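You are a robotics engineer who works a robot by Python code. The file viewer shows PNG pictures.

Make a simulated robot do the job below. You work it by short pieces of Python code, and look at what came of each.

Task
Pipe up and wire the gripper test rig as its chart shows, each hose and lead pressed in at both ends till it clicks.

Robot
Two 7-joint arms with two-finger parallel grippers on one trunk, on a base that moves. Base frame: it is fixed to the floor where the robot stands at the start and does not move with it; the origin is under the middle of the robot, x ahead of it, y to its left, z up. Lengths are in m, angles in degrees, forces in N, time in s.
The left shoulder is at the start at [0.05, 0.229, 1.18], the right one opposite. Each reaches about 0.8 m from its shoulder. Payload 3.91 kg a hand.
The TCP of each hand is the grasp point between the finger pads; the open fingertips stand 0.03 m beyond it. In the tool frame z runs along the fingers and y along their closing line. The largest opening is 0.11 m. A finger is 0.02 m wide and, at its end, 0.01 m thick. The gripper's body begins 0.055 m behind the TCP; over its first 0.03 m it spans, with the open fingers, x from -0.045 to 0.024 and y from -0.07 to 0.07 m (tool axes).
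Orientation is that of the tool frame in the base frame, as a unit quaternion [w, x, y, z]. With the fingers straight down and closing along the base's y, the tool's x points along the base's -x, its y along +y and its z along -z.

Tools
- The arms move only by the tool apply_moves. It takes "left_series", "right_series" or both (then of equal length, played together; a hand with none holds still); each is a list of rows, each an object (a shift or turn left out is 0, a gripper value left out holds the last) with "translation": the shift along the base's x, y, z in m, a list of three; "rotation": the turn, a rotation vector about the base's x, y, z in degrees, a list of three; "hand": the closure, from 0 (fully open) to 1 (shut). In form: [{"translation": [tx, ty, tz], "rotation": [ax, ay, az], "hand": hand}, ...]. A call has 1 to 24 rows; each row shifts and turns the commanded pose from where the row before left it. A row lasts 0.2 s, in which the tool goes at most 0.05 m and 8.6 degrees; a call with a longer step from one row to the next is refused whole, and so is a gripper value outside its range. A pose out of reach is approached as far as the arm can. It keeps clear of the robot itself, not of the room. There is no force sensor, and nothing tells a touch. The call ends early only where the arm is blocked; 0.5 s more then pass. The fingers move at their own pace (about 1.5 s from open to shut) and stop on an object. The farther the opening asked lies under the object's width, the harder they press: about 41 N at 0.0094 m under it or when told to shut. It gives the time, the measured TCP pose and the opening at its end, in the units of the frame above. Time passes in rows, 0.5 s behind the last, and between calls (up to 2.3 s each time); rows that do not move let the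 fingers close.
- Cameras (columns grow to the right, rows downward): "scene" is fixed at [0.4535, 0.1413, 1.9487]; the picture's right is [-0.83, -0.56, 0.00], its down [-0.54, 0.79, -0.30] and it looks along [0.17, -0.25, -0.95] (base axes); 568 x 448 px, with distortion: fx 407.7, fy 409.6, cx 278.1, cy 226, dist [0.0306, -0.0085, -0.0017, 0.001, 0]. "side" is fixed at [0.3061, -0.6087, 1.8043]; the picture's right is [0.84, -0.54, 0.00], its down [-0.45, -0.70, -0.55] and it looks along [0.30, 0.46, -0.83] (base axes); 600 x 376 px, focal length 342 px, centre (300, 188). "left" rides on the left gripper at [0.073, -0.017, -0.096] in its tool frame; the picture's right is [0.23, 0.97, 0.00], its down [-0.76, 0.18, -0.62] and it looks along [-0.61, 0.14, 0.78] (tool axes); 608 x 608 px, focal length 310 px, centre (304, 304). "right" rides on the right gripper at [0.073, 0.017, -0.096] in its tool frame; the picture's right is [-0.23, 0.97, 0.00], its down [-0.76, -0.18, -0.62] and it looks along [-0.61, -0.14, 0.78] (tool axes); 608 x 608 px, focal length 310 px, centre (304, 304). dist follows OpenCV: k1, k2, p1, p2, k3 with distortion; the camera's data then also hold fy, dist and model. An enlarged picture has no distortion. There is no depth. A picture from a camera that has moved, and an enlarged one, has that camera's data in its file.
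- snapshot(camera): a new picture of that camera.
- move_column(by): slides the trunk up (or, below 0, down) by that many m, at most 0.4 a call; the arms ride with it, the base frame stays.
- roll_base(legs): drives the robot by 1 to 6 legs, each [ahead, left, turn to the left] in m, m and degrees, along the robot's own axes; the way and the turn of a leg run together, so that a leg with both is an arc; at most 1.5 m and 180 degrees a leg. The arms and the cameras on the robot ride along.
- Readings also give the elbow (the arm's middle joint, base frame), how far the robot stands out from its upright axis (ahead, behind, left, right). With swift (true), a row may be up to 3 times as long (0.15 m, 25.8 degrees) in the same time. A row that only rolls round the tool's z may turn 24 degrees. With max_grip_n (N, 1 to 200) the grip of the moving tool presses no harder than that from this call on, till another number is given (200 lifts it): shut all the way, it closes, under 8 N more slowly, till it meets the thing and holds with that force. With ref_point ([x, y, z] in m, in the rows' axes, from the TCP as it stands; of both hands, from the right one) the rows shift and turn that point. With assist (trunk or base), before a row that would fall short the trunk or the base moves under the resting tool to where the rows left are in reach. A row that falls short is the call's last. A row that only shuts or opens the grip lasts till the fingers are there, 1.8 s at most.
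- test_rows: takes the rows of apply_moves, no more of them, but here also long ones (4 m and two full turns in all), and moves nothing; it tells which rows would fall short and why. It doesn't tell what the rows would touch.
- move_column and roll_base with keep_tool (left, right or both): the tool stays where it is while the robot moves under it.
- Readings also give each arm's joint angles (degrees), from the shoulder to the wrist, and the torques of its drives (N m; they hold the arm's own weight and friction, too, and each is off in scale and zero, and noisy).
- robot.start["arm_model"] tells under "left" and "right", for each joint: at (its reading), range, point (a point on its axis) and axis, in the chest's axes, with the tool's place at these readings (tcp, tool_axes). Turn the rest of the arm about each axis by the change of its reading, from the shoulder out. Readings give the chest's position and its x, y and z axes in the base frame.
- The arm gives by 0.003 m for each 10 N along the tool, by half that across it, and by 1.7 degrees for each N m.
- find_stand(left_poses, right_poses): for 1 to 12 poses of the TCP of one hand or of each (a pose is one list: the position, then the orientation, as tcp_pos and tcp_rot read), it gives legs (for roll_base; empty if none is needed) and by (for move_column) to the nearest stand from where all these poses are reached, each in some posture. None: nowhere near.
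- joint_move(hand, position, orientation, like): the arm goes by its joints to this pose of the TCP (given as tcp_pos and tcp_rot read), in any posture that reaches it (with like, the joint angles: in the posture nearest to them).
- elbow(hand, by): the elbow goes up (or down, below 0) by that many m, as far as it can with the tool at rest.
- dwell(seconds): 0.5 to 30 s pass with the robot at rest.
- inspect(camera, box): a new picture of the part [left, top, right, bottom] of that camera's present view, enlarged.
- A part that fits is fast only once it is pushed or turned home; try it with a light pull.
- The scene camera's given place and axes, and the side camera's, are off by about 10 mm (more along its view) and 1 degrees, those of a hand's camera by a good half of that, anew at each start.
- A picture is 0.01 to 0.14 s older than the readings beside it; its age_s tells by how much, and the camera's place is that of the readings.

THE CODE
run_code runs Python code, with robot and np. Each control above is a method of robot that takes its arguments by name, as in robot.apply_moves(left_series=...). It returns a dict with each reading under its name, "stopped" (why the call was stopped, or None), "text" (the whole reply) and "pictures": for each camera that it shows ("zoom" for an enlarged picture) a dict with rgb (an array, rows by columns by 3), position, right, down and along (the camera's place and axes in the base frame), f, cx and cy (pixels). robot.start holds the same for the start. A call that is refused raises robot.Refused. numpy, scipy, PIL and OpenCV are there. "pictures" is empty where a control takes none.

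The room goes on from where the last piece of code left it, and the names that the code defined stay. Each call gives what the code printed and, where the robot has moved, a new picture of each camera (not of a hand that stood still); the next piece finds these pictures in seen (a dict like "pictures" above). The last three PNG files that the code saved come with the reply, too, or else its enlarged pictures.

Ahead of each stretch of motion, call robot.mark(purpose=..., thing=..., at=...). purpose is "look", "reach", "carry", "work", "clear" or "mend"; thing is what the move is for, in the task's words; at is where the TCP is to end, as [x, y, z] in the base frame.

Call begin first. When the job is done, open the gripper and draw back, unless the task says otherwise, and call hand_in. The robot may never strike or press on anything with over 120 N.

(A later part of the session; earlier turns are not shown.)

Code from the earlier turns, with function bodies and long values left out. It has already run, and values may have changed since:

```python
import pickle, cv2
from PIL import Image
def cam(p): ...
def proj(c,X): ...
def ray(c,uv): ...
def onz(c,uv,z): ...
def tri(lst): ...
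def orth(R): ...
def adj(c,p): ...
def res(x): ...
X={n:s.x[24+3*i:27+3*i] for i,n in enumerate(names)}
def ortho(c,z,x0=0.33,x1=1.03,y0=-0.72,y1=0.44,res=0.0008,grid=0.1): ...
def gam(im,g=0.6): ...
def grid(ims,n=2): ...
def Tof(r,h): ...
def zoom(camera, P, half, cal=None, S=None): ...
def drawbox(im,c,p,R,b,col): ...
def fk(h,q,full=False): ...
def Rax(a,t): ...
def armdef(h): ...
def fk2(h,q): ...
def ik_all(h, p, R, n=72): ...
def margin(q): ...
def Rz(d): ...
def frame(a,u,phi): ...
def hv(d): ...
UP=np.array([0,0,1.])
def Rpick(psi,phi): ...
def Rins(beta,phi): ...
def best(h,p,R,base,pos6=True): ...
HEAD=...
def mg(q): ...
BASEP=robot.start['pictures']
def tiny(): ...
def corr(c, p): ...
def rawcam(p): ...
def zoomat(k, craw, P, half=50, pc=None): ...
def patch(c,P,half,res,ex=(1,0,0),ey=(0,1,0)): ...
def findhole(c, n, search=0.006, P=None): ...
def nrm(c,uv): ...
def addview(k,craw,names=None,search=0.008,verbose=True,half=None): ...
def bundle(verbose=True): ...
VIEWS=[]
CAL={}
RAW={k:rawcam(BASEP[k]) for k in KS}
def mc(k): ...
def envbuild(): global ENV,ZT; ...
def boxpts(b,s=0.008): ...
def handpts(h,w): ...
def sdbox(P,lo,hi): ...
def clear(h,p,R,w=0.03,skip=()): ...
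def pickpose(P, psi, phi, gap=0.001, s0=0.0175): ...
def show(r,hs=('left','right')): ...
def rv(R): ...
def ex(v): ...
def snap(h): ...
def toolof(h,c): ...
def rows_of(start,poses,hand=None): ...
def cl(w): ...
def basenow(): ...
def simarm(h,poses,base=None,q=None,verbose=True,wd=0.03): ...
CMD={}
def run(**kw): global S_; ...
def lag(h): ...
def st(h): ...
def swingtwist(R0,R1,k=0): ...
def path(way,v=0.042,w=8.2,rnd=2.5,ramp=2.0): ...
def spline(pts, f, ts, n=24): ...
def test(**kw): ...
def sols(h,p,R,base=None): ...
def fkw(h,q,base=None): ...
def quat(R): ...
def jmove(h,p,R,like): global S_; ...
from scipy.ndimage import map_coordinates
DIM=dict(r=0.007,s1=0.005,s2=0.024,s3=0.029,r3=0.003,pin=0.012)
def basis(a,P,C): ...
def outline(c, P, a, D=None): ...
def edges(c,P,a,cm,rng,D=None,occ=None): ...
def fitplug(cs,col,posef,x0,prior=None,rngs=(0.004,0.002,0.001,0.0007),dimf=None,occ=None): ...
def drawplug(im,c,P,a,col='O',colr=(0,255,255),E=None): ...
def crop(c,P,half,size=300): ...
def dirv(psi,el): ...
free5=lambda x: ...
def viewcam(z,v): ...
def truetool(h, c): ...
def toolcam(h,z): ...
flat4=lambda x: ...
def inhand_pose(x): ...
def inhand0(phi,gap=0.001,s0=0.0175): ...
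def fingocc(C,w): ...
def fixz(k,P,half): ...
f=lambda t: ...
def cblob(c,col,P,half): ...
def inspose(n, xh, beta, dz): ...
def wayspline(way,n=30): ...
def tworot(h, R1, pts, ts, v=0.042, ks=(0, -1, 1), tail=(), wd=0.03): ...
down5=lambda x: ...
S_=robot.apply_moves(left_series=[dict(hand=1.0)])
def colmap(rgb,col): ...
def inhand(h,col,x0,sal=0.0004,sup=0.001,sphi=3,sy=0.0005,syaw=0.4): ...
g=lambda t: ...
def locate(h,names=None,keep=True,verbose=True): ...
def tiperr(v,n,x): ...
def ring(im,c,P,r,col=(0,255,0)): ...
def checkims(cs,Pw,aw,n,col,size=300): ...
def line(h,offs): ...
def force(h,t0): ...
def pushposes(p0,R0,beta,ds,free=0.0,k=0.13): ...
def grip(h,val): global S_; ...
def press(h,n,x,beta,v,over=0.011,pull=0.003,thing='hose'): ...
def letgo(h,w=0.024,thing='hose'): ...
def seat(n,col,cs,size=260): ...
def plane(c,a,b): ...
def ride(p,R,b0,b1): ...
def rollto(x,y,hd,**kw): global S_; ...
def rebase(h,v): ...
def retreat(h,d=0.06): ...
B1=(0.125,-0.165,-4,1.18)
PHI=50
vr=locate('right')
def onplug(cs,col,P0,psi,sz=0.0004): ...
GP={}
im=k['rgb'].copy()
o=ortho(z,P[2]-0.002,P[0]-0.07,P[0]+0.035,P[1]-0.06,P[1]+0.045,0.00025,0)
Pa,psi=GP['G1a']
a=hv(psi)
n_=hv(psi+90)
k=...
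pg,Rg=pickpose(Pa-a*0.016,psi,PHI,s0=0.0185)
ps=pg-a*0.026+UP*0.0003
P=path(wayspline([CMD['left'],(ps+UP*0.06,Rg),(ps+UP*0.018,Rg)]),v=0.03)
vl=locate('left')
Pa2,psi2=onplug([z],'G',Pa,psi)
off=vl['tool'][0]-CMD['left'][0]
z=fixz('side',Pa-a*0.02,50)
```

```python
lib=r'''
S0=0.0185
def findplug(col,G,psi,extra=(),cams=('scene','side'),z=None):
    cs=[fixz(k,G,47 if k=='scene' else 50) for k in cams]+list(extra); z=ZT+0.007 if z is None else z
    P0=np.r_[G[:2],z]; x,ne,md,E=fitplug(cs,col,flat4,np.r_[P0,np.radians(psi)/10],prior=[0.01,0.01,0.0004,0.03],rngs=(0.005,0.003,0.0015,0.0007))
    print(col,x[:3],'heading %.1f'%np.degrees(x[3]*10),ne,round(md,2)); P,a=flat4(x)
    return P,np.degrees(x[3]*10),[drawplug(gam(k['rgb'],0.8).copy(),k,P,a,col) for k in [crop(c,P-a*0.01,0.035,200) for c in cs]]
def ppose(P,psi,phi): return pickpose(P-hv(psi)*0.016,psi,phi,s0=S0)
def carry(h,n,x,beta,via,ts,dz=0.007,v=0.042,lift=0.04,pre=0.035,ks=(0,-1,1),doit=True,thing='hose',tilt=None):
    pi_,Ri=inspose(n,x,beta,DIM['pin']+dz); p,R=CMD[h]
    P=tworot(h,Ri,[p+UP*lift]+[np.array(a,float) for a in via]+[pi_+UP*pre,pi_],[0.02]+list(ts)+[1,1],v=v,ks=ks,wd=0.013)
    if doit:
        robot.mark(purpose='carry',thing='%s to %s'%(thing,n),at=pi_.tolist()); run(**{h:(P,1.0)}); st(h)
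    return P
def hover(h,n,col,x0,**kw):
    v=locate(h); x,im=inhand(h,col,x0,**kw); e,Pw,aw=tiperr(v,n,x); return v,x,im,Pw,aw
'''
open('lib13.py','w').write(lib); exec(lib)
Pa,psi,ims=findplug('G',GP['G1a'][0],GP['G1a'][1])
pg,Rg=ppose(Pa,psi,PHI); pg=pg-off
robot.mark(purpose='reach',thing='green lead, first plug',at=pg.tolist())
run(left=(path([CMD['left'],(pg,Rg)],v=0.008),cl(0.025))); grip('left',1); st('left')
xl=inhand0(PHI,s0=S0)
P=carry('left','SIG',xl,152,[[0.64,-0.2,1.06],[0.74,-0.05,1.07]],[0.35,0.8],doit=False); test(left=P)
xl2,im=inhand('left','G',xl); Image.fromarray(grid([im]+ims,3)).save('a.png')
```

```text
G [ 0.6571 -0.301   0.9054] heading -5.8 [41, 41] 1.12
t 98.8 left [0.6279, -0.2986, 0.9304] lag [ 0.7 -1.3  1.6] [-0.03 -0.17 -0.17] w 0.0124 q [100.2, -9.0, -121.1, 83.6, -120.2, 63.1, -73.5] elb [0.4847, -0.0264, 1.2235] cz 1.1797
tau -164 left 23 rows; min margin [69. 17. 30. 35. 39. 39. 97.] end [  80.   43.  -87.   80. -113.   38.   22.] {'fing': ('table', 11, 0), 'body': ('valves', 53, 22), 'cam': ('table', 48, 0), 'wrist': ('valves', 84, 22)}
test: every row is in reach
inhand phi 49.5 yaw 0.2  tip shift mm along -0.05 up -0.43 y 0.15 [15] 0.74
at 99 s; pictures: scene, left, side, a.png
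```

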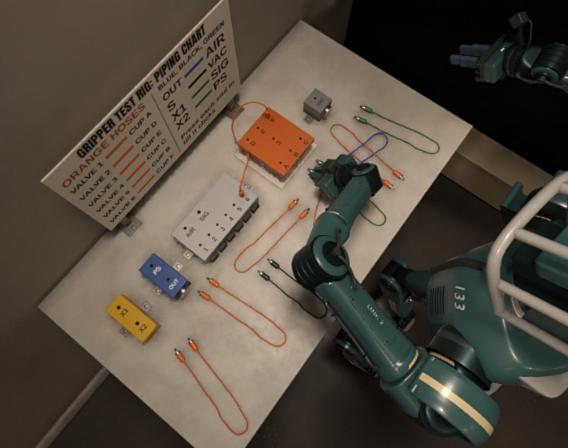

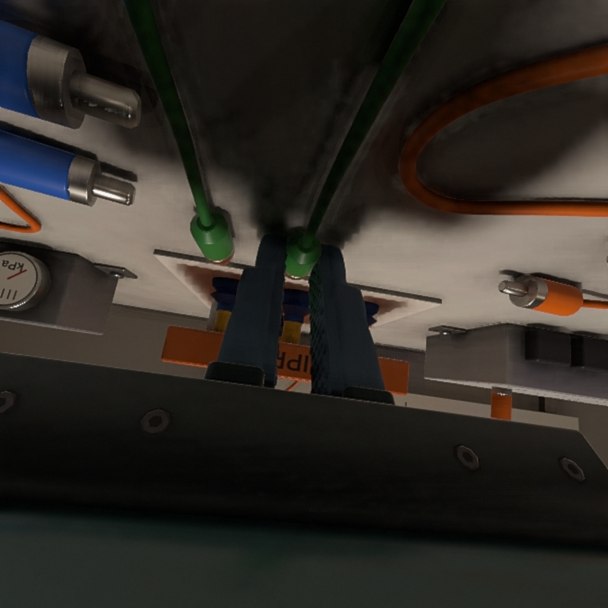

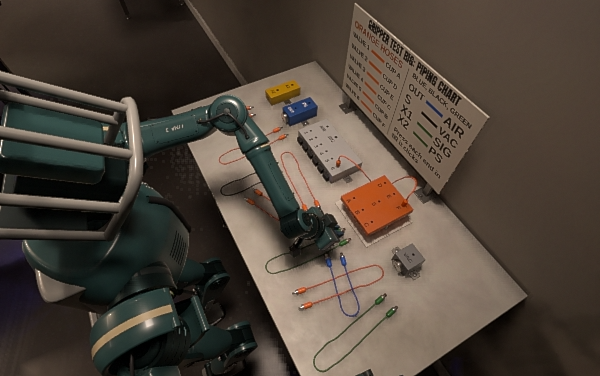

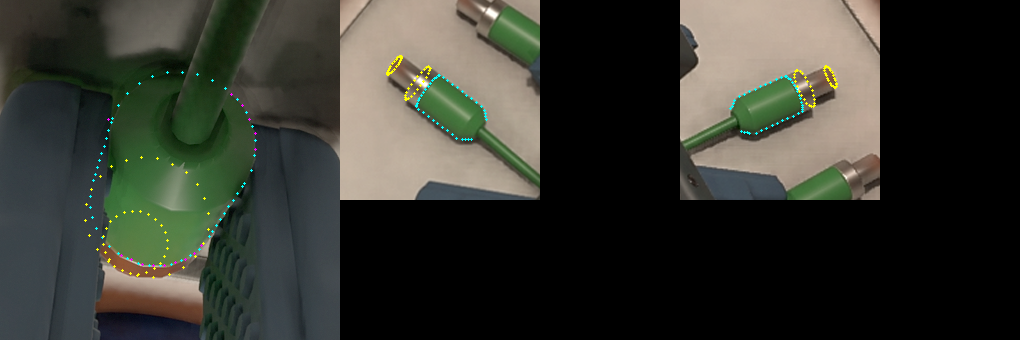

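```python
xl=xl2
P=carry('left','SIG',xl,152,[[0.64,-0.2,1.06],[0.74,-0.05,1.07]],[0.35,0.8],thing='green lead')
v,xl,im,Pw,aw=hover('left','SIG','G',xl)
Image.fromarray(grid([im]+checkims([fixz('side',Pw,50),fixz('scene',Pw,47)],Pw,aw,'SIG','G',340),3)).save('a.png')
```

```text
tau -164 left 23 rows; min margin [69. 17. 30. 35. 39. 39. 97.] end [  80.   43.  -86.   80. -113.   38.   22.] {'fing': ('table', 11, 0), 'body': ('valves', 53, 22), 'cam': ('table', 48, 0), 'wrist': ('valves', 85, 22)}
t 103.8 left [0.8079, -0.0133, 0.9931] lag [ 0.2 -1.6  0.7] [ 0.12 -0.2  -0.13] w 0.0123 q [81.3, 42.1, -88.0, 79.4, -112.9, 37.4, 22.2] elb [0.4434, 0.2338, 1.1403] cz 1.1801
left sees 4 5 AIR | cost 1.6 sd [0.35 0.32 0.15] true-cmd [ 0.31 -0.02 -0.07] [ 0.22 -0.15 -0.06]
inhand phi 48.4 yaw 0.1  tip shift mm along 0.03 up -0.51 y -0.02 [20] 0.55
 tip-port mm [ 0.88 -0.1   6.91] lean deg [ 1.21 -0.18]
at 104 s; pictures: scene, left, side, a.png
```

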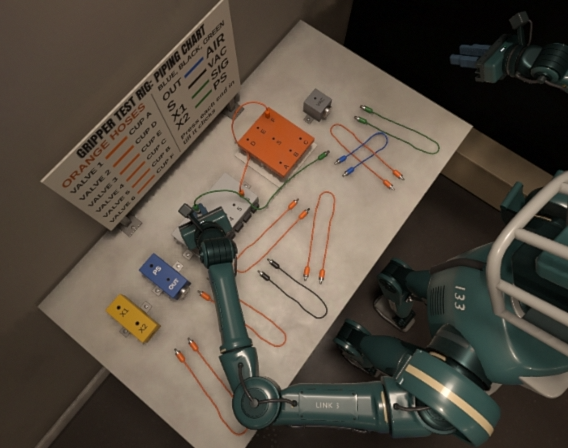

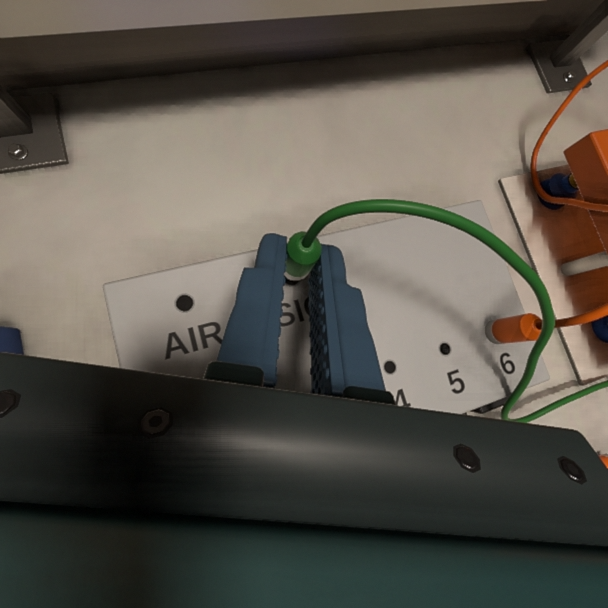

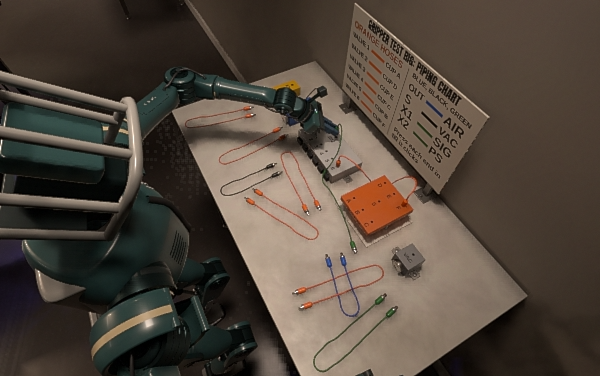

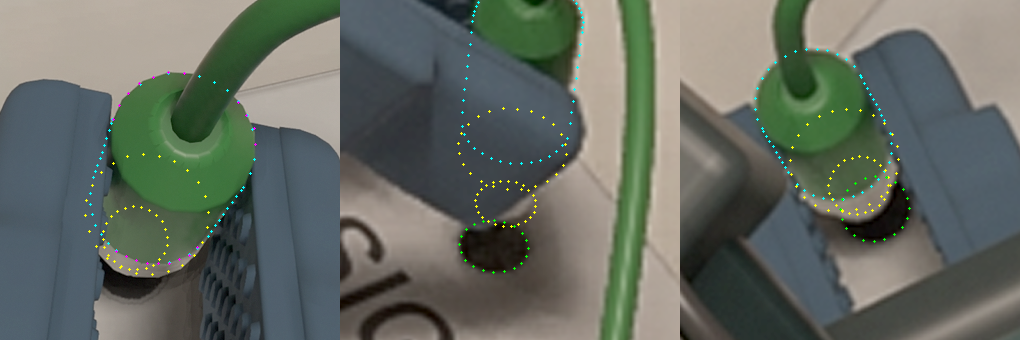

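```python
xl=(xl+xl2)/2
ok=press('left','SIG',xl,152,v,over=0.012,thing='green lead')
if ok: letgo('left',thing='green lead at SIG')
sd=dict(mc('side')); G=onz(corr(RAW['side'],CAL['side']),(354,247),ZT+0.007); print(G)
Pb,psib,ims=findplug('G',G+hv(-100)*0.016,-100); Image.fromarray(grid(ims,2)).save('a.png')
```

```text
tip-port mm [0.64 0.01 6.92] lean deg [0.68 0.02]
pressed F [-0.6 -0.7 15.7] give [ 0.8 -0.4 11.1] ['4', '5', 'AIR'] tip-port mm [  0.38  -0.5  -12.34] lean deg [ 0.56 -0.23]
pulled  F [ 1.4 -2.7 -3.4] give [ 0.8 -0.3 -3.1] tip-port mm [  0.37  -0.47 -12.31] lean deg [ 0.55 -0.27]
HOLDS
[ 0.6552 -0.3611  0.9052]
G [ 0.6512 -0.3696  0.9051] heading -108.7 [41, 35] 0.96
at 108 s; pictures: scene, left, side, a.png
```

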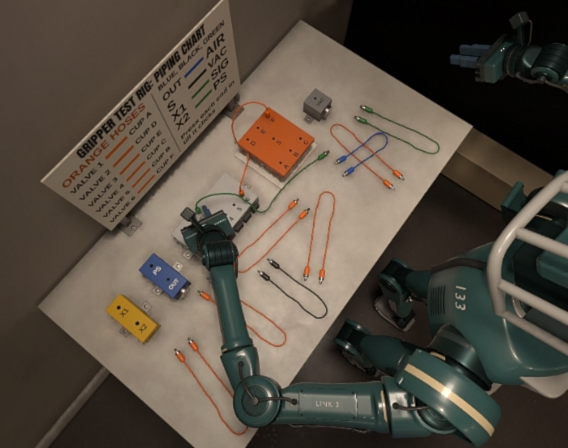

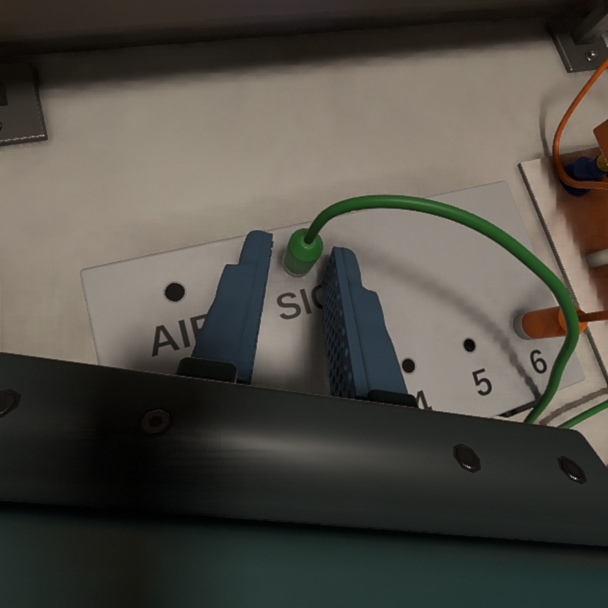

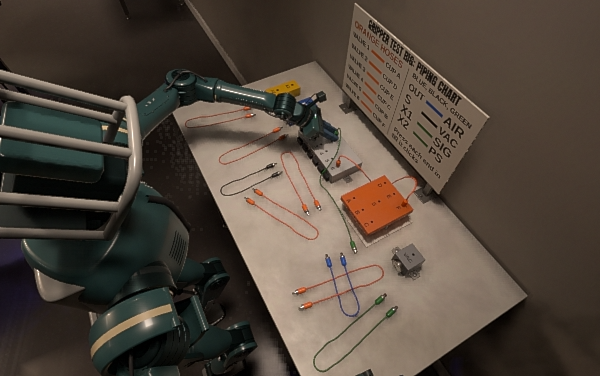

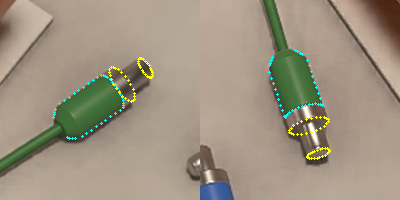

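```python
for ps_,ph in ((-109,50),(-109,58),(-109,62),(-100,55),(-100,60),(-95,58)):
    p,R=ppose(Pb,psib,ph) if ps_==-109 else pickpose(Pb-hv(psib)*0.016,ps_,ph,s0=S0); print(ps_,ph,clear('left',p,R,0.026),mg(best('left',p,R,basenow())))
for be in (150,160,170,180): print(be,[mg(best('left',*inspose('X1',inhand0(ph),be,0),basenow())) for ph in (50,60)],clear('left',*inspose('X1',inhand0(60),be,0),0.026))
tiny()
```

```text
-109 50 {'fing': ('plate', -7), 'body': ('plate', -3), 'cam': ('plate', -1), 'wrist': ('plate', 20)}  15
-109 58 {'fing': ('plate', -5), 'body': ('plate', 5), 'cam': ('plate', 0), 'wrist': ('plate', 36)}  11
-109 62 {'fing': ('plate', -3), 'body': ('plate', 9), 'cam': ('plate', 6), 'wrist': ('plate', 43)}   9
-100 55 {'fing': ('plate', -1), 'body': ('plate', 2), 'cam': ('plate', 18), 'wrist': ('plate', 32)}  18
-100 60 {'fing': ('plate', 0), 'body': ('plate', 7), 'cam': ('plate', 18), 'wrist': ('plate', 41)}  15
-95 58 {'fing': ('table', 1), 'body': ('plate', 5), 'cam': ('plate', 30), 'wrist': ('plate', 40)}  18
150 [' 30', ' 33'] {'fing': ('yellow', 0), 'body': ('yellow', 15), 'cam': ('yellow', 115), 'wrist': ('yellow', 52)}
160 [' 46', ' 49'] {'fing': ('yellow', 0), 'body': ('yellow', 15), 'cam': ('yellow', 111), 'wrist': ('yellow', 49)}
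170 [' 55', ' 59'] {'fing': ('yellow', 0), 'body': ('yellow', 15), 'cam': ('yellow', 110), 'wrist': ('yellow', 50)}
180 [' 58', ' 41'] {'fing': ('yellow', 0), 'body': ('yellow', 15), 'cam': ('yellow', 110), 'wrist': ('yellow', 50)}
at 108 s; pictures: t.png
```

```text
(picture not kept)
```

```python
lib=r'''
def s0of(phi): return 0.0036+0.02*np.sin(np.radians(phi))
def ppose(P,psi,phi,hd=None):
    hd=psi if hd is None else hd; s0=s0of(phi); mid=P-hv(psi)*0.0175
    return pickpose(mid+hv(hd)*0.0015,hd,phi,s0=s0)
def ih(phi): return inhand0(phi,s0=s0of(phi))
def reach(h,p,R,via,ts,w=0.026,back=0.06,hov=0.028,ks=(0,-1,1),thing='plug',doit=True,v=0.042):
    p0,R0=CMD[h]; pts=([p0-R0[:,2]*back] if back else [])+[np.array(a,float) for a in via]+[p+UP*(hov+0.04),p+UP*hov]
    P=tworot(h,R,pts,([0.0] if back else [])+list(ts)+[1,1],ks=ks,tail=[(p,R)],wd=w,v=v)
    if doit:
        robot.mark(purpose='reach',thing=thing,at=p.tolist()); run(**{h:(P,cl(w))}); st(h)
    return P
def grab(h,p,R,w=0.026):
    v=locate(h); off=(v['tool'][0]-CMD[h][0]) if len(v['ob'])>=2 else 0*p
    run(**{h:(path([CMD[h],(p-off,R)],v=0.014),cl(w))}); grip(h,1); st(h)
'''
open('lib14.py','w').write(lib); exec(lib)
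pg,Rg=ppose(Pb,psib,57,-88); print(clear('left',pg,Rg,0.03))
P=reach('left',pg,Rg,[[0.68,-0.03,1.10],[0.65,-0.22,1.07]],[0.25,0.75],w=0.03,doit=False)
if test(left=P+[(pg,Rg)]):
    robot.mark(purpose='reach',thing='green lead, second plug',at=pg.tolist()); run(left=(P,cl(0.03))); st('left')
    G=X['SIG']+UP*0.015; ims=seat('SIG','G',[fixz('scene',G,47),fixz('side',G,50)]); Image.fromarray(grid(ims,2)).save('a.png')
```

```text
{'fing': ('table', 1), 'body': ('plate', 4), 'cam': ('plate', 45), 'wrist': ('plate', 41)}
tau -133 left 23 rows; min margin [79. 22. 57. 37. 49. 48. 22.] end [ 77.  -1. -86.  55. -85.  57. 147.] {'fing': ('table', 1, 22), 'body': ('plate', 4, 22), 'cam': ('plate', 45, 22), 'wrist': ('plate', 41, 22)}
test: every row is in reach
t 112.8 left [0.6581, -0.3441, 0.9561] lag [ 1.6 -1.8 -1.6] [ 0.13  0.04 -0.15] w 0.0301 q [79.4, -1.5, -83.3, 55.9, -86.0, 61.0, 148.2] elb [0.4896, 0.01, 1.1224] cz 1.1754
seat SIG collar-port mm [ 0.95  1.42 -0.38] lean [3.5 4.4] [33, 56] 1.06
at 113 s; pictures: scene, left, side, a.png
```

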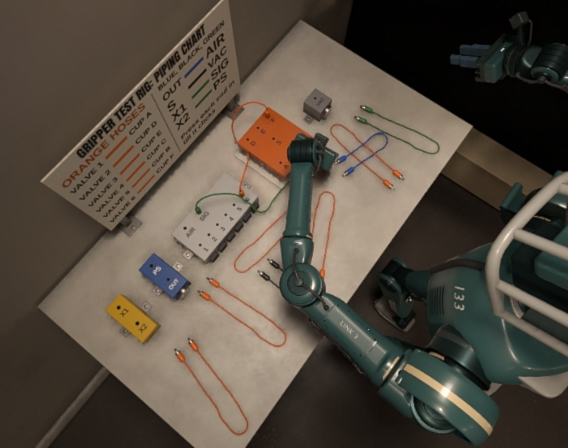

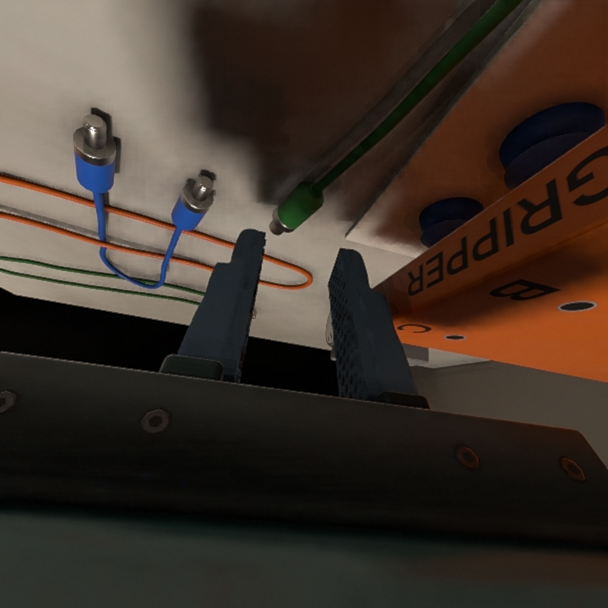

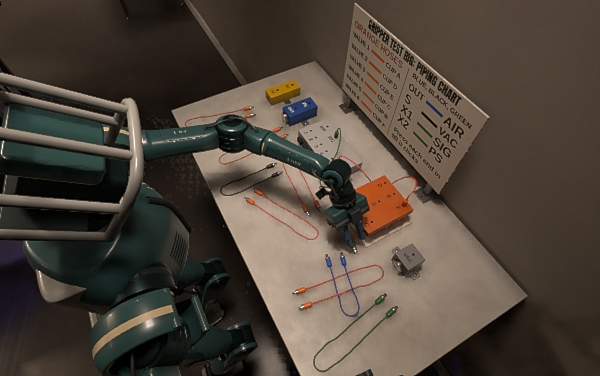

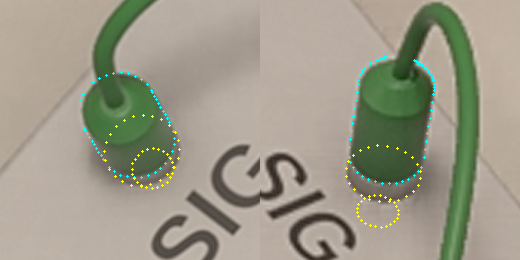

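```python
grab('left',pg,Rg,0.03)
xl2,im=inhand('left','G',ih(57),sal=0.001,sup=0.0015); xl=xl2
def farcarry(h,n,x,beta,via,ts,tilt=25,k=0,dz=0.007,v=0.042,lift=0.04,back=(0.02,0,0.05),taz=0):
    pi_,Ri=inspose(n,x,beta,DIM['pin']+dz); p,R=CMD[h]; Rt=ex(np.radians(tilt)*hv(taz+90))@Ri; f=swingtwist(R,Rt,k)
    Rh=ex(np.radians(tilt*0.3)*hv(taz+90))@Ri
    W=[CMD[h],(p+UP*lift,R)]+[(np.array(a,float),f(t)) for a,t in zip(via,ts)]+[(pi_+np.array(back),Rh),(pi_+UP*0.012,Ri),(pi_,Ri)]
    P=path(wayspline(W,60),v=v); print('tau',round(f.tau)); simarm(h,P,wd=0.013); return P
P=farcarry('left','X1',xl,165,[[0.68,-0.28,1.09],[0.78,-0.09,1.29],[0.855,0.06,1.27],[0.885,0.2,1.13]],[0.2,0.7,1,1])
ok=test(left=P); Image.fromarray(im).save('a.png')
```

```text
left sees C | cost 2.7 sd [0.53 0.31 0.91] true-cmd [ 3.43 -0.24 -1.33] [ 0.14  0.06 -0.1 ]
t 114.7 left [0.6576, -0.3431, 0.9306] lag [ 1.1 -0.8  0.9] [-0.05  0.02 -0.23] w 0.0124 q [76.8, -2.0, -84.2, 54.4, -86.8, 58.8, 146.5] elb [0.4871, 0.0081, 1.1104] cz 1.1755
inhand phi 54.6 yaw -0.1  tip shift mm along 0.19 up -0.48 y -0.18 [18] 0.48
tau 112
no ik at 15 30
test: left hand would fall short: row 9, 10, 11, 12, 13 (row 9: the arm is stretched; short by 0.058 m and 12.0 degrees; another posture of the arm reaches the last pose; with assist the robot looks for a place from which the rows are in reach)
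at 115 s; pictures: scene, left, side, a.png
```

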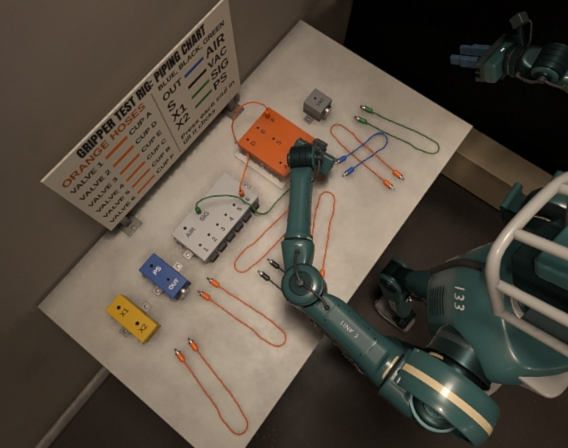

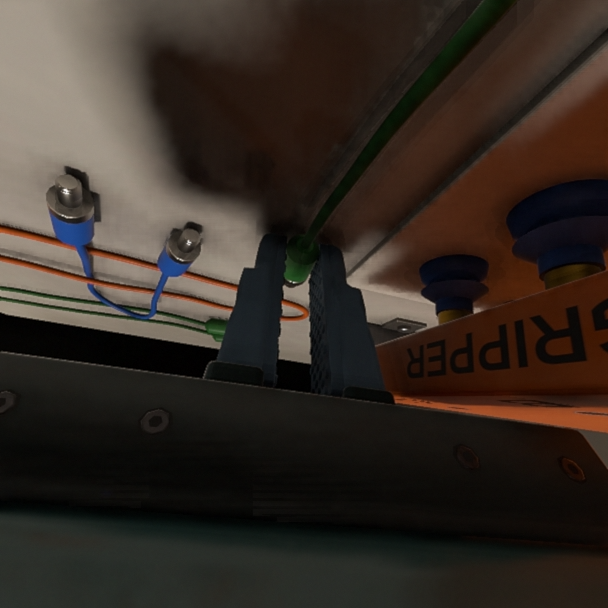

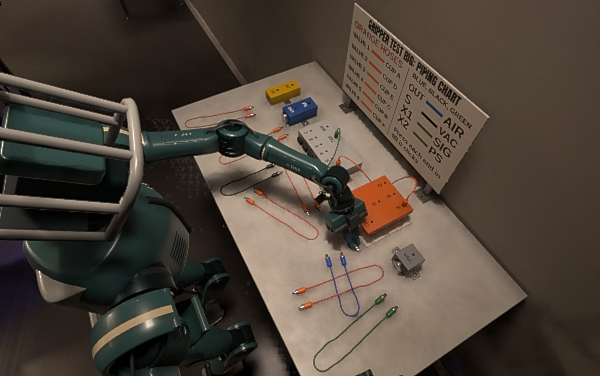

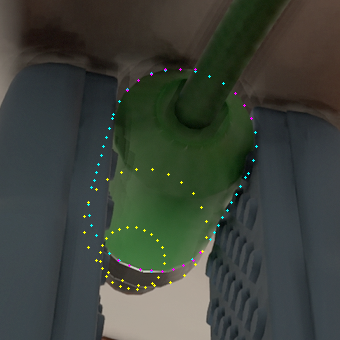

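```python
if list(VIEWS[-1]['ob'])==['C']: VIEWS.pop()
def unbias(x,deg=0.9):
    P,a=inhand_pose(x); y=x.copy(); y[3]+=np.radians(deg)/10; y[:3]=P-a*0.024+inhand_pose(y)[1]*0.024; return y
xl=unbias(xl2,1.2)
B2=(0.17,-0.15,-8,1.18)
p,R=CMD['left']; pi_,Ri=inspose('X1',xl,165,0.018); Rt=ex(np.radians([0,20,0]))@Ri; f=swingtwist(R,Rt)
P1=path(wayspline([CMD['left'],(p+[-0.003,0,0.04],R),(np.array([0.65,-0.26,1.09]),f(0.2)),(np.array([0.69,-0.11,1.22]),f(0.55))])); Q=simarm('left',P1,wd=0.013)
s_=ride(*P1[-1],basenow(),B2); f2=swingtwist(s_[1],Rt); Rh=ex(np.radians([0,7,0]))@Ri
def part2(s_):
    f2=swingtwist(s_[1],Rt)
    return path(wayspline([s_,(np.array([0.80,-0.04,1.27]),f2(0.5)),(np.array([0.865,0.08,1.23]),f2(1)),(np.array([0.90,0.2,1.11]),Rt),(np.array([0.895,0.265,1.04]),Rh),(pi_+UP*0.015,Ri),(pi_,Ri)],60),v=0.038)
Q2=simarm('left',part2(s_),base=B2,q=Q[-1],wd=0.013)
if len(Q2)==len(part2(s_)):
    robot.mark(purpose='carry',thing='green lead to X1',at=pi_.tolist())
    run(left=(P1,1.0)); rollto(*B2[:3]); P=part2(CMD['left']); run(left=(P,1.0)); st('left')
    v,xl3,im,Pw,aw=hover('left','X1','G',xl2,sal=0.0006); 
    Image.fromarray(grid([im]+checkims([fixz('side',Pw,50),fixz('scene',Pw,47)],Pw,aw,'X1','G',340),3)).save('a.png')
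```

```text
left 12 rows; min margin [61. 22. 63. 55. 77. 34. 23.] end [109.  31. -81.  80. -80.  81.  91.] {'fing': ('table', 11, 0), 'body': ('plate', 14, 0), 'cam': ('plate', 47, 0), 'wrist': ('plate', 51, 0)}
left 19 rows; min margin [56. 54. 61. 48. 75. 31. 84.] end [ 71.  78. -83.  79. -78.  23. -16.] {'fing': ('yellow', 22, 18), 'body': ('yellow', 44, 18), 'cam': ('chart', 58, 10), 'wrist': ('yellow', 74, 18)}
roll None [0.1676, -0.1503, -7.9]
t 123.2 left [0.8182, 0.2879, 0.9852] lag [-1.1  0.3 -0.6] [-0.05  0.09 -0.18] w 0.0124 q [61.7, 77.2, -70.5, 78.8, -82.1, 25.7, -14.5] elb [0.371, 0.3549, 1.142] cz 1.1771
left sees PS OUT | cost 1.5 sd [0.42 0.44 0.43] true-cmd [-2.32  1.48  0.05] [-0.04  0.04 -0.14]
inhand phi 53.2 yaw 0.0  tip shift mm along 0.00 up -0.94 y 0.08 [14] 0.47
 tip-port mm [-0.75  0.87  6.56] lean deg [ 2.49 -0.83]
at 123 s; pictures: scene, right, left, side, a.png
```

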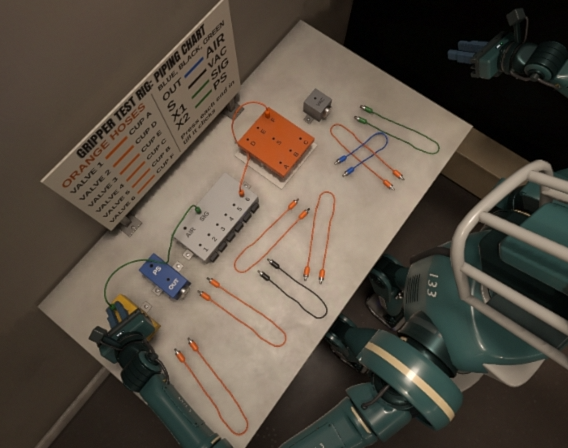

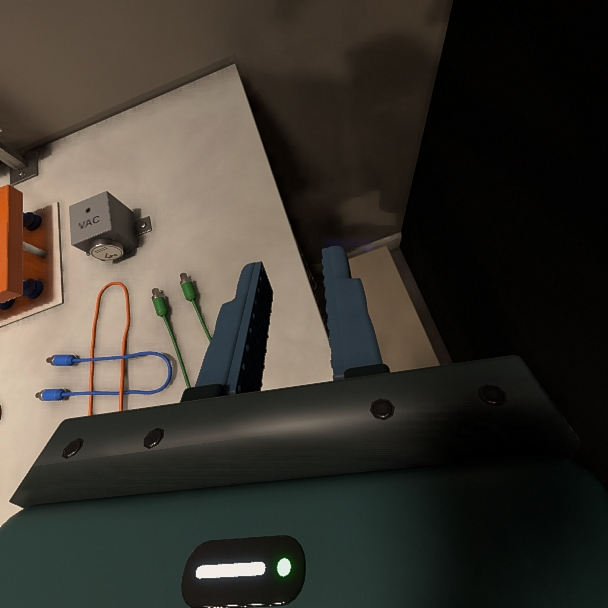

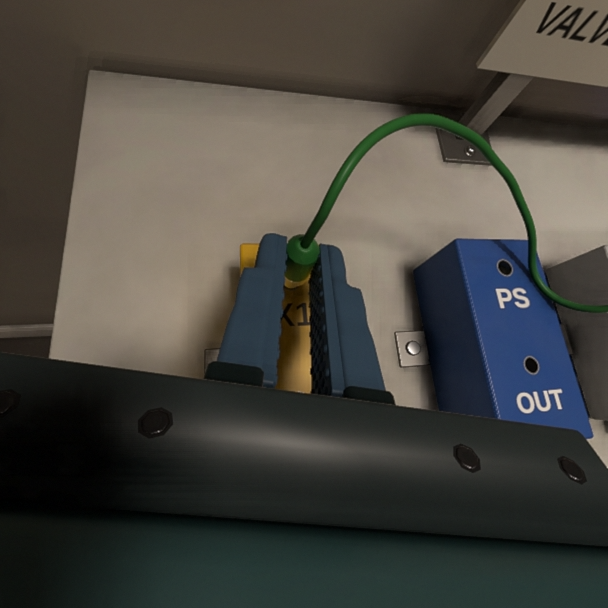

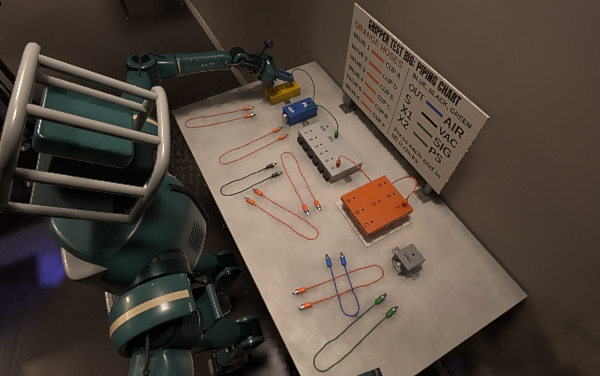

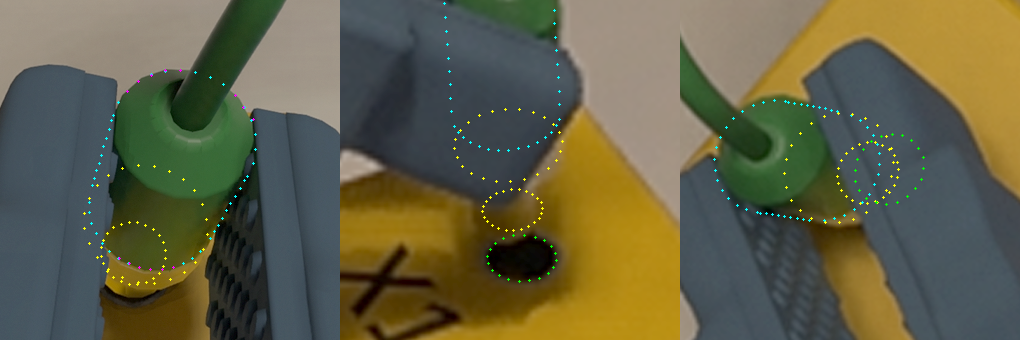

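```python
ok=press('left','X1',xl,165,v,over=0.012,thing='green lead')
if ok: letgo('left',thing='green lead at X1')
FP={}
for n in ('O2a','O2b','O1a','O1b'): FP[n]=findplug('O',X[n+'_c'],HEAD[n])
tiny()
```

```text
tip-port mm [-2.37  1.39  6.54] lean deg [-0.04 -0.04]
pressed F [-4.4  0.2 21.4] give [-2.8  1.6 13.2] ['PS', 'OUT'] tip-port mm [ -0.22   0.33 -10.23] lean deg [0.32 0.05]
pulled  F [ 2.8  0.5 -6.7] give [-2.4  1.6 -2.5] tip-port mm [-0.16  0.33 -9.89] lean deg [-0.14  0.26]
HOLDS
O [0.7052 0.1409 0.9053] heading 0.5 [41, 37] 0.53
O [0.7055 0.1011 0.9053] heading 0.5 [41, 34] 0.43
O [0.666  0.2873 0.9054] heading -16.2 [40, 30] 0.48
O [0.6548 0.2489 0.9055] heading -16.6 [40, 28] 0.29
at 127 s; pictures: scene, left, side, t.png
```

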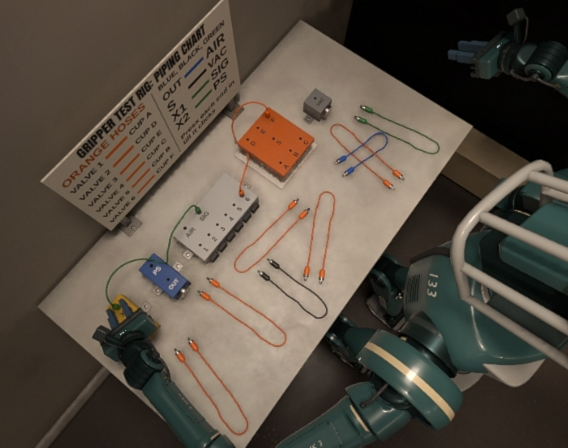

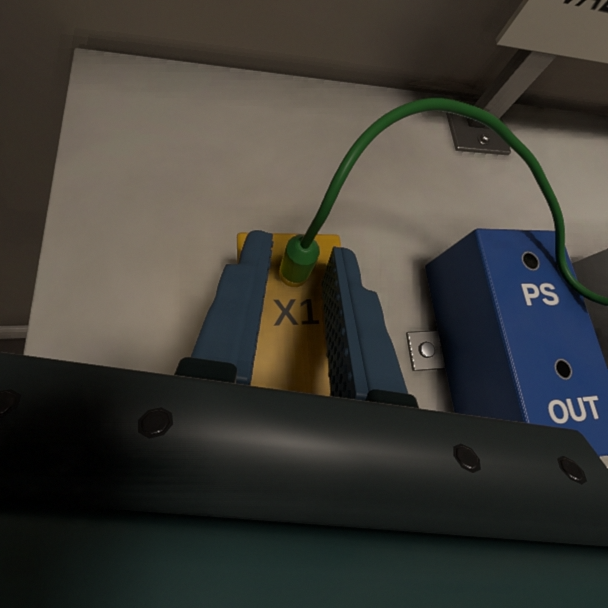

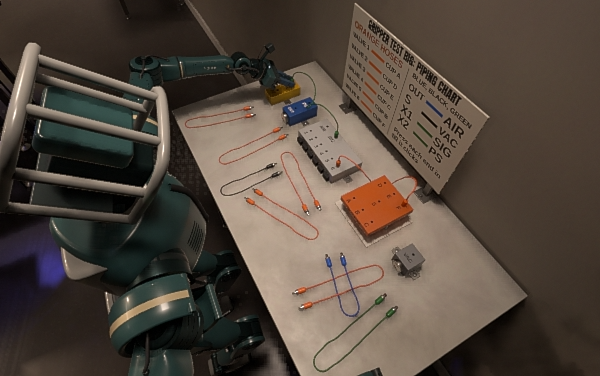

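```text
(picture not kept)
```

```python
v=locate('left'); G=X['X1']+UP*0.012
ims=seat('X1','G',[viewcam(zoomat('left',v['raw'],G,50),v),fixz('scene',G,47),fixz('side',G,50)],380); Image.fromarray(grid(ims,3)).save('a.png')
```

```text
left sees PS OUT | cost 0.3 sd [0.4  0.39 0.39] true-cmd [-1.81  1.46  0.57] [-0.2  -0.25 -0.05]
seat X1 collar-port mm [ 1.22 -0.38  0.33] lean [ 1.5 -1.1] [39, 38, 34] 1.42
at 127 s; pictures: a.png
```

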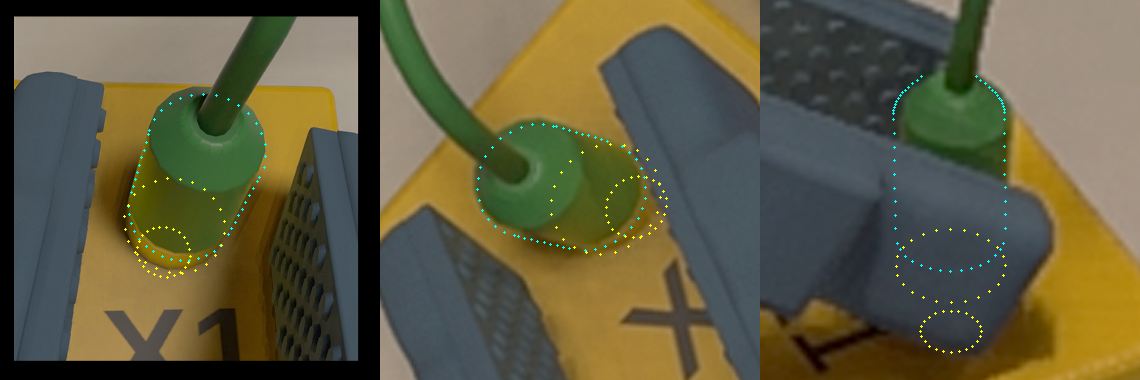

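```python
rebase('left',v)
lib=r'''
def seat2(n,col,cs,size=240):
    # height of the plug, from the outline of its top (cone and shoulder) with the plug held upright and centred
    x,ne,md,E=fitplug(cs,col,lambda x:(x[:3],-UP),X[n].copy(),prior=[0.0004,0.0004,0.003],rngs=(0.002,0.001,0.0006))
    print('seat',n,np.round((x-X[n])*1e3,2),ne,round(md,2))
    return [drawplug(gam(k['rgb'],0.7).copy(),k,X[n],-UP,col) for k in [crop(c,X[n]+UP*0.012,0.024,size) for c in cs]]
def fx(n): G=X[n]+UP*0.012; return [fixz('scene',G,47),fixz('side',G,50)]
def out(ims,n=None): Image.fromarray(grid(ims,n or len(ims))).save('a.png')
'''
open('lib15.py','w').write(lib); exec(lib)
pg,Rg=ppose(*FP['O2b'][:2],PHI)
P=reach('left',pg,Rg,[[0.71,0.22,1.07]],[0.45],thing='orange hose for valve 3, first plug')
ims=seat2('X1','G',fx('X1'),300)
grab('left',pg,Rg); xl,im=inhand('left','O',ih(PHI),sphi=1); out(ims+[im])
```

```text
tau 170 jump at 16 29 [ 122.   91. -118.  118. -113.   52.  -60.] [  41.   90.  -38.  119. -115.   53.  -65.]
left 29 rows; min margin [29. 54. 11. 17. 18. 38. 53.] end [  33.   68.  -47.  124. -146.   70. -117.] {'fing': ('table', 1, 28), 'body': ('yellow', 30, 0), 'cam': ('table', 38, 28), 'wrist': ('yellow', 66, 0)}
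t 133.7 left [0.6749, 0.0995, 0.9558] lag [-0.1 -1.3 -0.9] [ 0.07  0.01 -0.31] w 0.0264 q [64.8, 73.8, -77.5, 126.0, -140.0, 67.0, -110.3] elb [0.3864, 0.3456, 1.1315] cz 1.1747
seat X1 [ 0.88 -0.12 -0.24] [37, 59] 2.75
left sees 1 2 3 AIR X2 | cost 2.7 sd [0.35 0.31 0.12] true-cmd [-0.73 -0.82 -1.67] [ 0.21 -0.12 -0.21]
t 135.6 left [0.6776, 0.1003, 0.93] lag [ 1.9 -1.3 -0.4] [ 0.03 -0.13 -0.21] w 0.0121 q [61.7, 72.8, -79.0, 124.1, -144.2, 64.2, -108.3] elb [0.3903, 0.3442, 1.1273] cz 1.1746
inhand phi 49.9 yaw 0.1  tip shift mm along 0.00 up -0.46 y 0.29 [16] 0.51
at 136 s; pictures: scene, left, side, a.png
```

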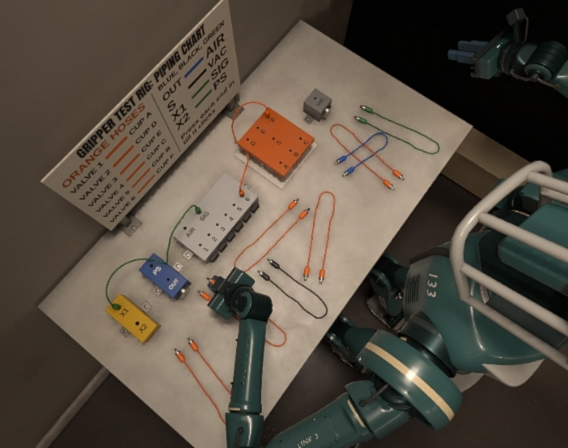

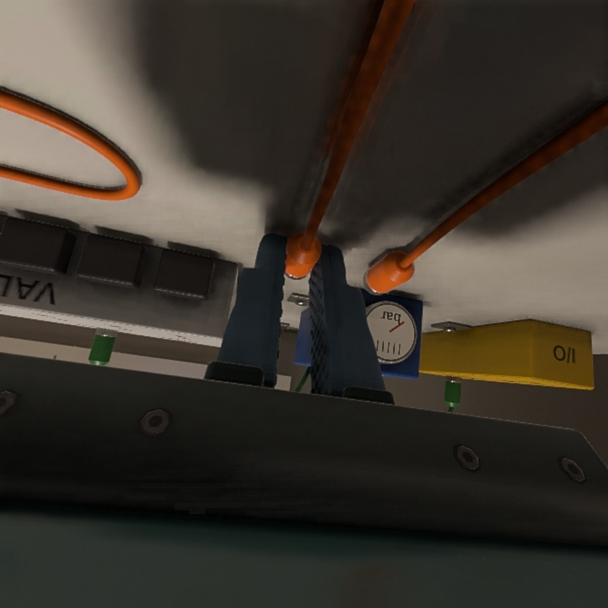

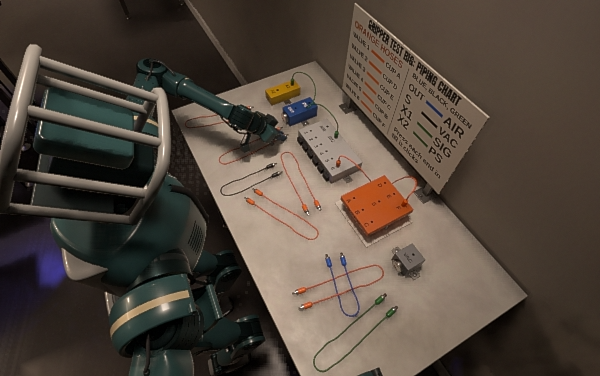

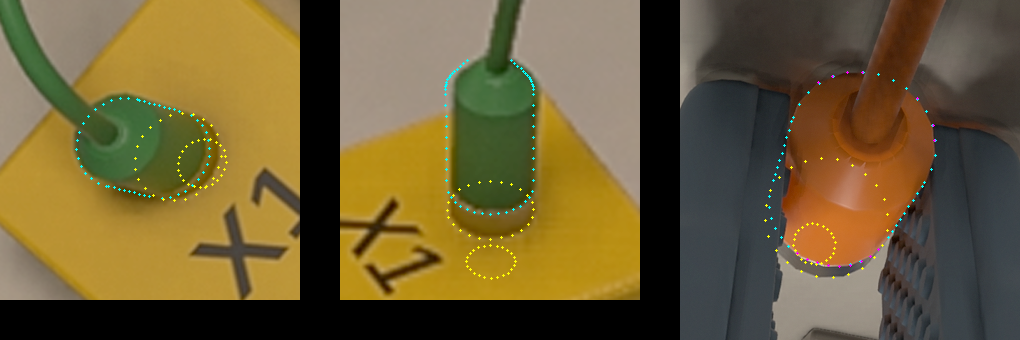

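```python
lib=r'''
def go(h,P,hand,tail=(),**mk):
    if not test(**{h:list(P)+list(tail)}): raise RuntimeError('not in reach')
    if mk: robot.mark(**mk)
    if not run(**{h:(P,hand)}): raise RuntimeError('stopped')
    st(h)
def carry(h,n,x,beta,via,ts,dz=0.007,v=0.042,lift=0.04,pre=0.035,ks=(0,-1,1),doit=True,thing='hose'):
    pi_,Ri=inspose(n,x,beta,DIM['pin']+dz); p,R=CMD[h]
    P=tworot(h,Ri,[p+UP*lift]+[np.array(a,float) for a in via]+[pi_+UP*pre,pi_],[0.02]+list(ts)+[1,1],v=v,ks=ks,wd=0.013)
    if doit: go(h,P,1.0,purpose='carry',thing='%s to %s'%(thing,n),at=pi_.tolist())
    return P
def reach(h,p,R,via,ts,w=0.026,back=0.06,hov=0.028,ks=(0,-1,1),thing='plug',doit=True,v=0.042):
    p0,R0=CMD[h]; pts=([p0-R0[:,2]*back] if back else [])+[np.array(a,float) for a in via]+[p+UP*(hov+0.04),p+UP*hov]
    P=tworot(h,R,pts,([0.0] if back else [])+list(ts)+[1,1],ks=ks,tail=[(p,R)],wd=w,v=v)
    if doit: go(h,P,cl(w),[(p,R)],purpose='reach',thing=thing,at=p.tolist())
    return P
def finish(h,n,col,x,beta,thing,bias=0.5,tol=0.0012):
    # measure at the hover; press only if the plug sits in the hand as it did at the pick
    v=locate(h); x2,im=inhand(h,col,x,sphi=1.5); tip=lambda x:(lambda P,a:P+a*DIM['pin'])(*inhand_pose(x))
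    if np.linalg.norm(tip(x2)-tip(x))>tol or len(v['ob'])<2: print('CHECK FIRST'); tiperr(v,n,x2); return False,im,v,x2
    xx=unbias((x+x2)/2,bias); ok=press(h,n,xx,beta,v,over=0.012,thing=thing)
    if ok: letgo(h,thing='%s at %s'%(thing,n))
    return ok,im,v,xx
'''
open('lib16.py','w').write(lib); exec(lib)
carry('left','3',unbias(xl,0.5),150,[[0.70,0.04,1.04]],[0.6],thing='orange hose')
ok,im,v,xx=finish('left','3','O',xl,150,'orange hose'); out([im])
```

```text
tau -158 left 23 rows; min margin [89. 72. 66. 17. 22. 47. 64.] end [  73.   61.  -81.  112. -131.   45.   42.] {'fing': ('table', 13, 0), 'body': ('sol', 65, 22), 'cam': ('table', 49, 0), 'wrist': ('table', 92, 0)}
test: every row is in reach
t 140.7 left [0.749, -0.0123, 0.9921] lag [ 1.2 -2.  -0.5] [ 0.36 -0.03 -0.03] w 0.0122 q [49.0, 54.5, -50.8, 111.3, -132.8, 56.1, 29.4] elb [0.4356, 0.293, 1.0608] cz 1.1772
left sees 1 2 5 AIR D | cost 2.4 sd [0.21 0.24 0.15] true-cmd [ 0.91 -0.62 -0.73] [ 0.24 -0.03  0.  ]
inhand phi 49.1 yaw -0.0  tip shift mm along 0.02 up -0.41 y -0.15 [20] 0.56
 tip-port mm [ 1.15 -0.49  6.22] lean deg [0.42 0.09]
pressed F [ 1.3 -3.3 18.9] give [ 0.8 -0.7 10.2] ['1', '2', '4', 'AIR'] tip-port mm [  0.03  -0.32 -12.42] lean deg [ 0.66 -0.15]
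pulled  F [ 1.4 -5.2 -5.7] give [ 1.1 -0.7 -3.6] tip-port mm [ -0.02  -0.28 -12.35] lean deg [ 0.19 -0.12]
HOLDS
at 145 s; pictures: scene, left, side, a.png
```

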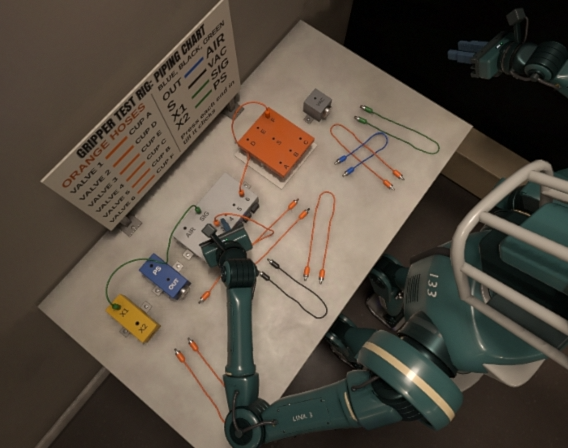

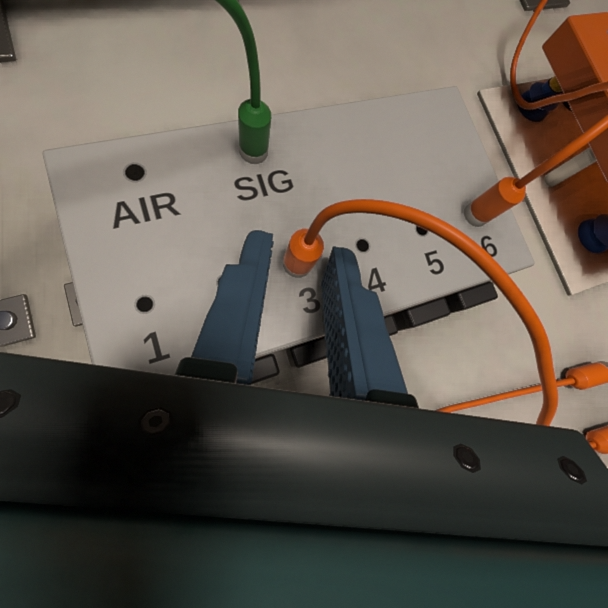

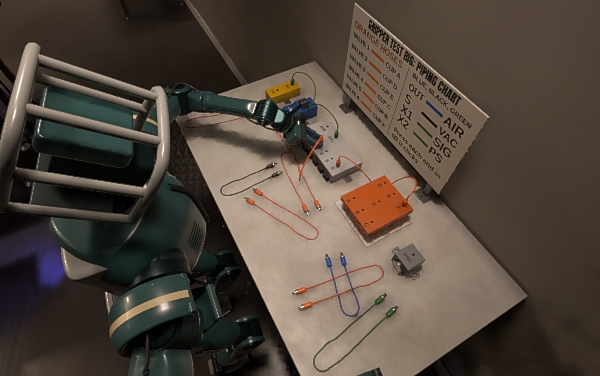

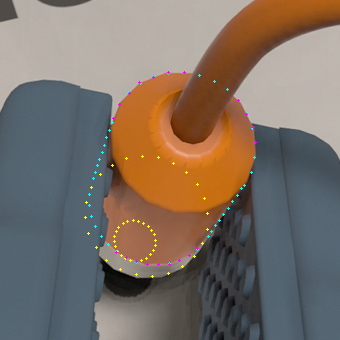

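```python
def scn(uv,z=None):
    b=BASEP['scene']; K=np.array([[b['f'],0,b['cx']],[0,b['fy'],b['cy']],[0,0,1]]); n=cv2.undistortPoints(np.array([[uv]],float),K,b['dist'])[0,0]
    c=corr(RAW['scene'],CAL['scene']); return onz(c,(c['cx']+c['f']*n[0],c['cy']+c['f']*n[1]),ZT+0.007 if z is None else z)
def options(P,psi,bases=None,offs=(-20,0,20),phis=(50,58)):
    for b in bases or [basenow()]:
        for h in('left','right'):
            print(h,np.round(b,2),' '.join('%+d/%d:%s(%d)'%(o,ph,mg(best(h,*ppose(P,psi,ph,psi+o),b)).strip(),min(d for k,(n,d) in clear(h,*ppose(P,psi,ph,psi+o),0.028).items() if n!='table' or k!='fing')) for o in offs for ph in phis))
G=scn((205,297)); print(G); Pb,psib,ims=findplug('O',G+hv(86)*0.016,86,cams=('scene',)); options(Pb,psib); out(ims)
```

```text
[0.6907 0.1428 0.9052]
O [0.6928 0.1543 0.9052] heading 83.4 [39] 0.49
left [ 0.17 -0.15 -7.9   1.18] -20/50:22(21) -20/58:25(29) +0/50:18(7) +0/58:22(20) +20/50:17(-8) +20/58:21(8)
right [ 0.17 -0.15 -7.9   1.18] -20/50:-(21) -20/58:-(29) +0/50:-(12) +0/58:-(20) +20/50:-(0) +20/58:-(16)
at 145 s; pictures: a.png
```

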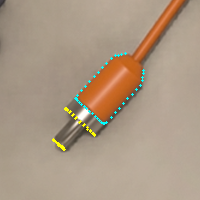

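```python
rebase('left',locate('left'))
pg,Rg=ppose(Pb,psib,55,psib-8); print(clear('left',pg,Rg,0.028))
P=reach('left',pg,Rg,[[0.68,0.07,1.06]],[0.5],w=0.028,thing='orange hose for cup E, second plug')
ims=seat2('3','O',fx('3'),240)
grab('left',pg,Rg,0.028); xl,im=inhand('left','O',ih(55),sphi=1,sal=0.0006); out(ims+[im])
```

```text
left sees 1 4 AIR | cost 1.2 sd [0.31 0.27 0.16] true-cmd [ 0.45  0.19 -0.17] [0.07 0.12 0.1 ]
{'fing': ('table', 1), 'body': ('valves', 19), 'cam': ('sol', 30), 'wrist': ('sol', 63)}
tau 92 left 19 rows; min margin [ 63.  69.  27.  20.  30.  16. 129.] end [  99.   46. -120.  100. -111.   93.  -40.] {'fing': ('table', 1, 18), 'body': ('valves', 19, 18), 'cam': ('sol', 30, 18), 'wrist': ('sol', 63, 18)}
test: every row is in reach
t 148.7 left [0.6887, 0.1231, 0.9557] lag [ 0.8 -2.6 -1.8] [0.27 0.04 0.04] w 0.028 q [89.1, 49.4, -100.6, 100.9, -117.5, 104.3, -45.8] elb [0.4956, 0.2618, 1.1687] cz 1.1762
seat 3 [-0.59  0.16  0.15] [27, 49] 0.47
left sees OUT | cost 2.0 sd [0.65 0.37 0.92] true-cmd [ 2.1  -1.37 -1.61] [ 0.25  0.03 -0.07]
t 150.7 left [0.6899, 0.125, 0.9307] lag [ 2.  -0.7  1.2] [0.14 0.21 0.08] w 0.0124 q [86.7, 48.8, -102.0, 99.5, -119.0, 101.3, -44.6] elb [0.4976, 0.2593, 1.16] cz 1.1761
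inhand phi 53.2 yaw 0.1  tip shift mm along 0.15 up -0.31 y -0.03 [17] 0.56
at 151 s; pictures: scene, left, side, a.png
```

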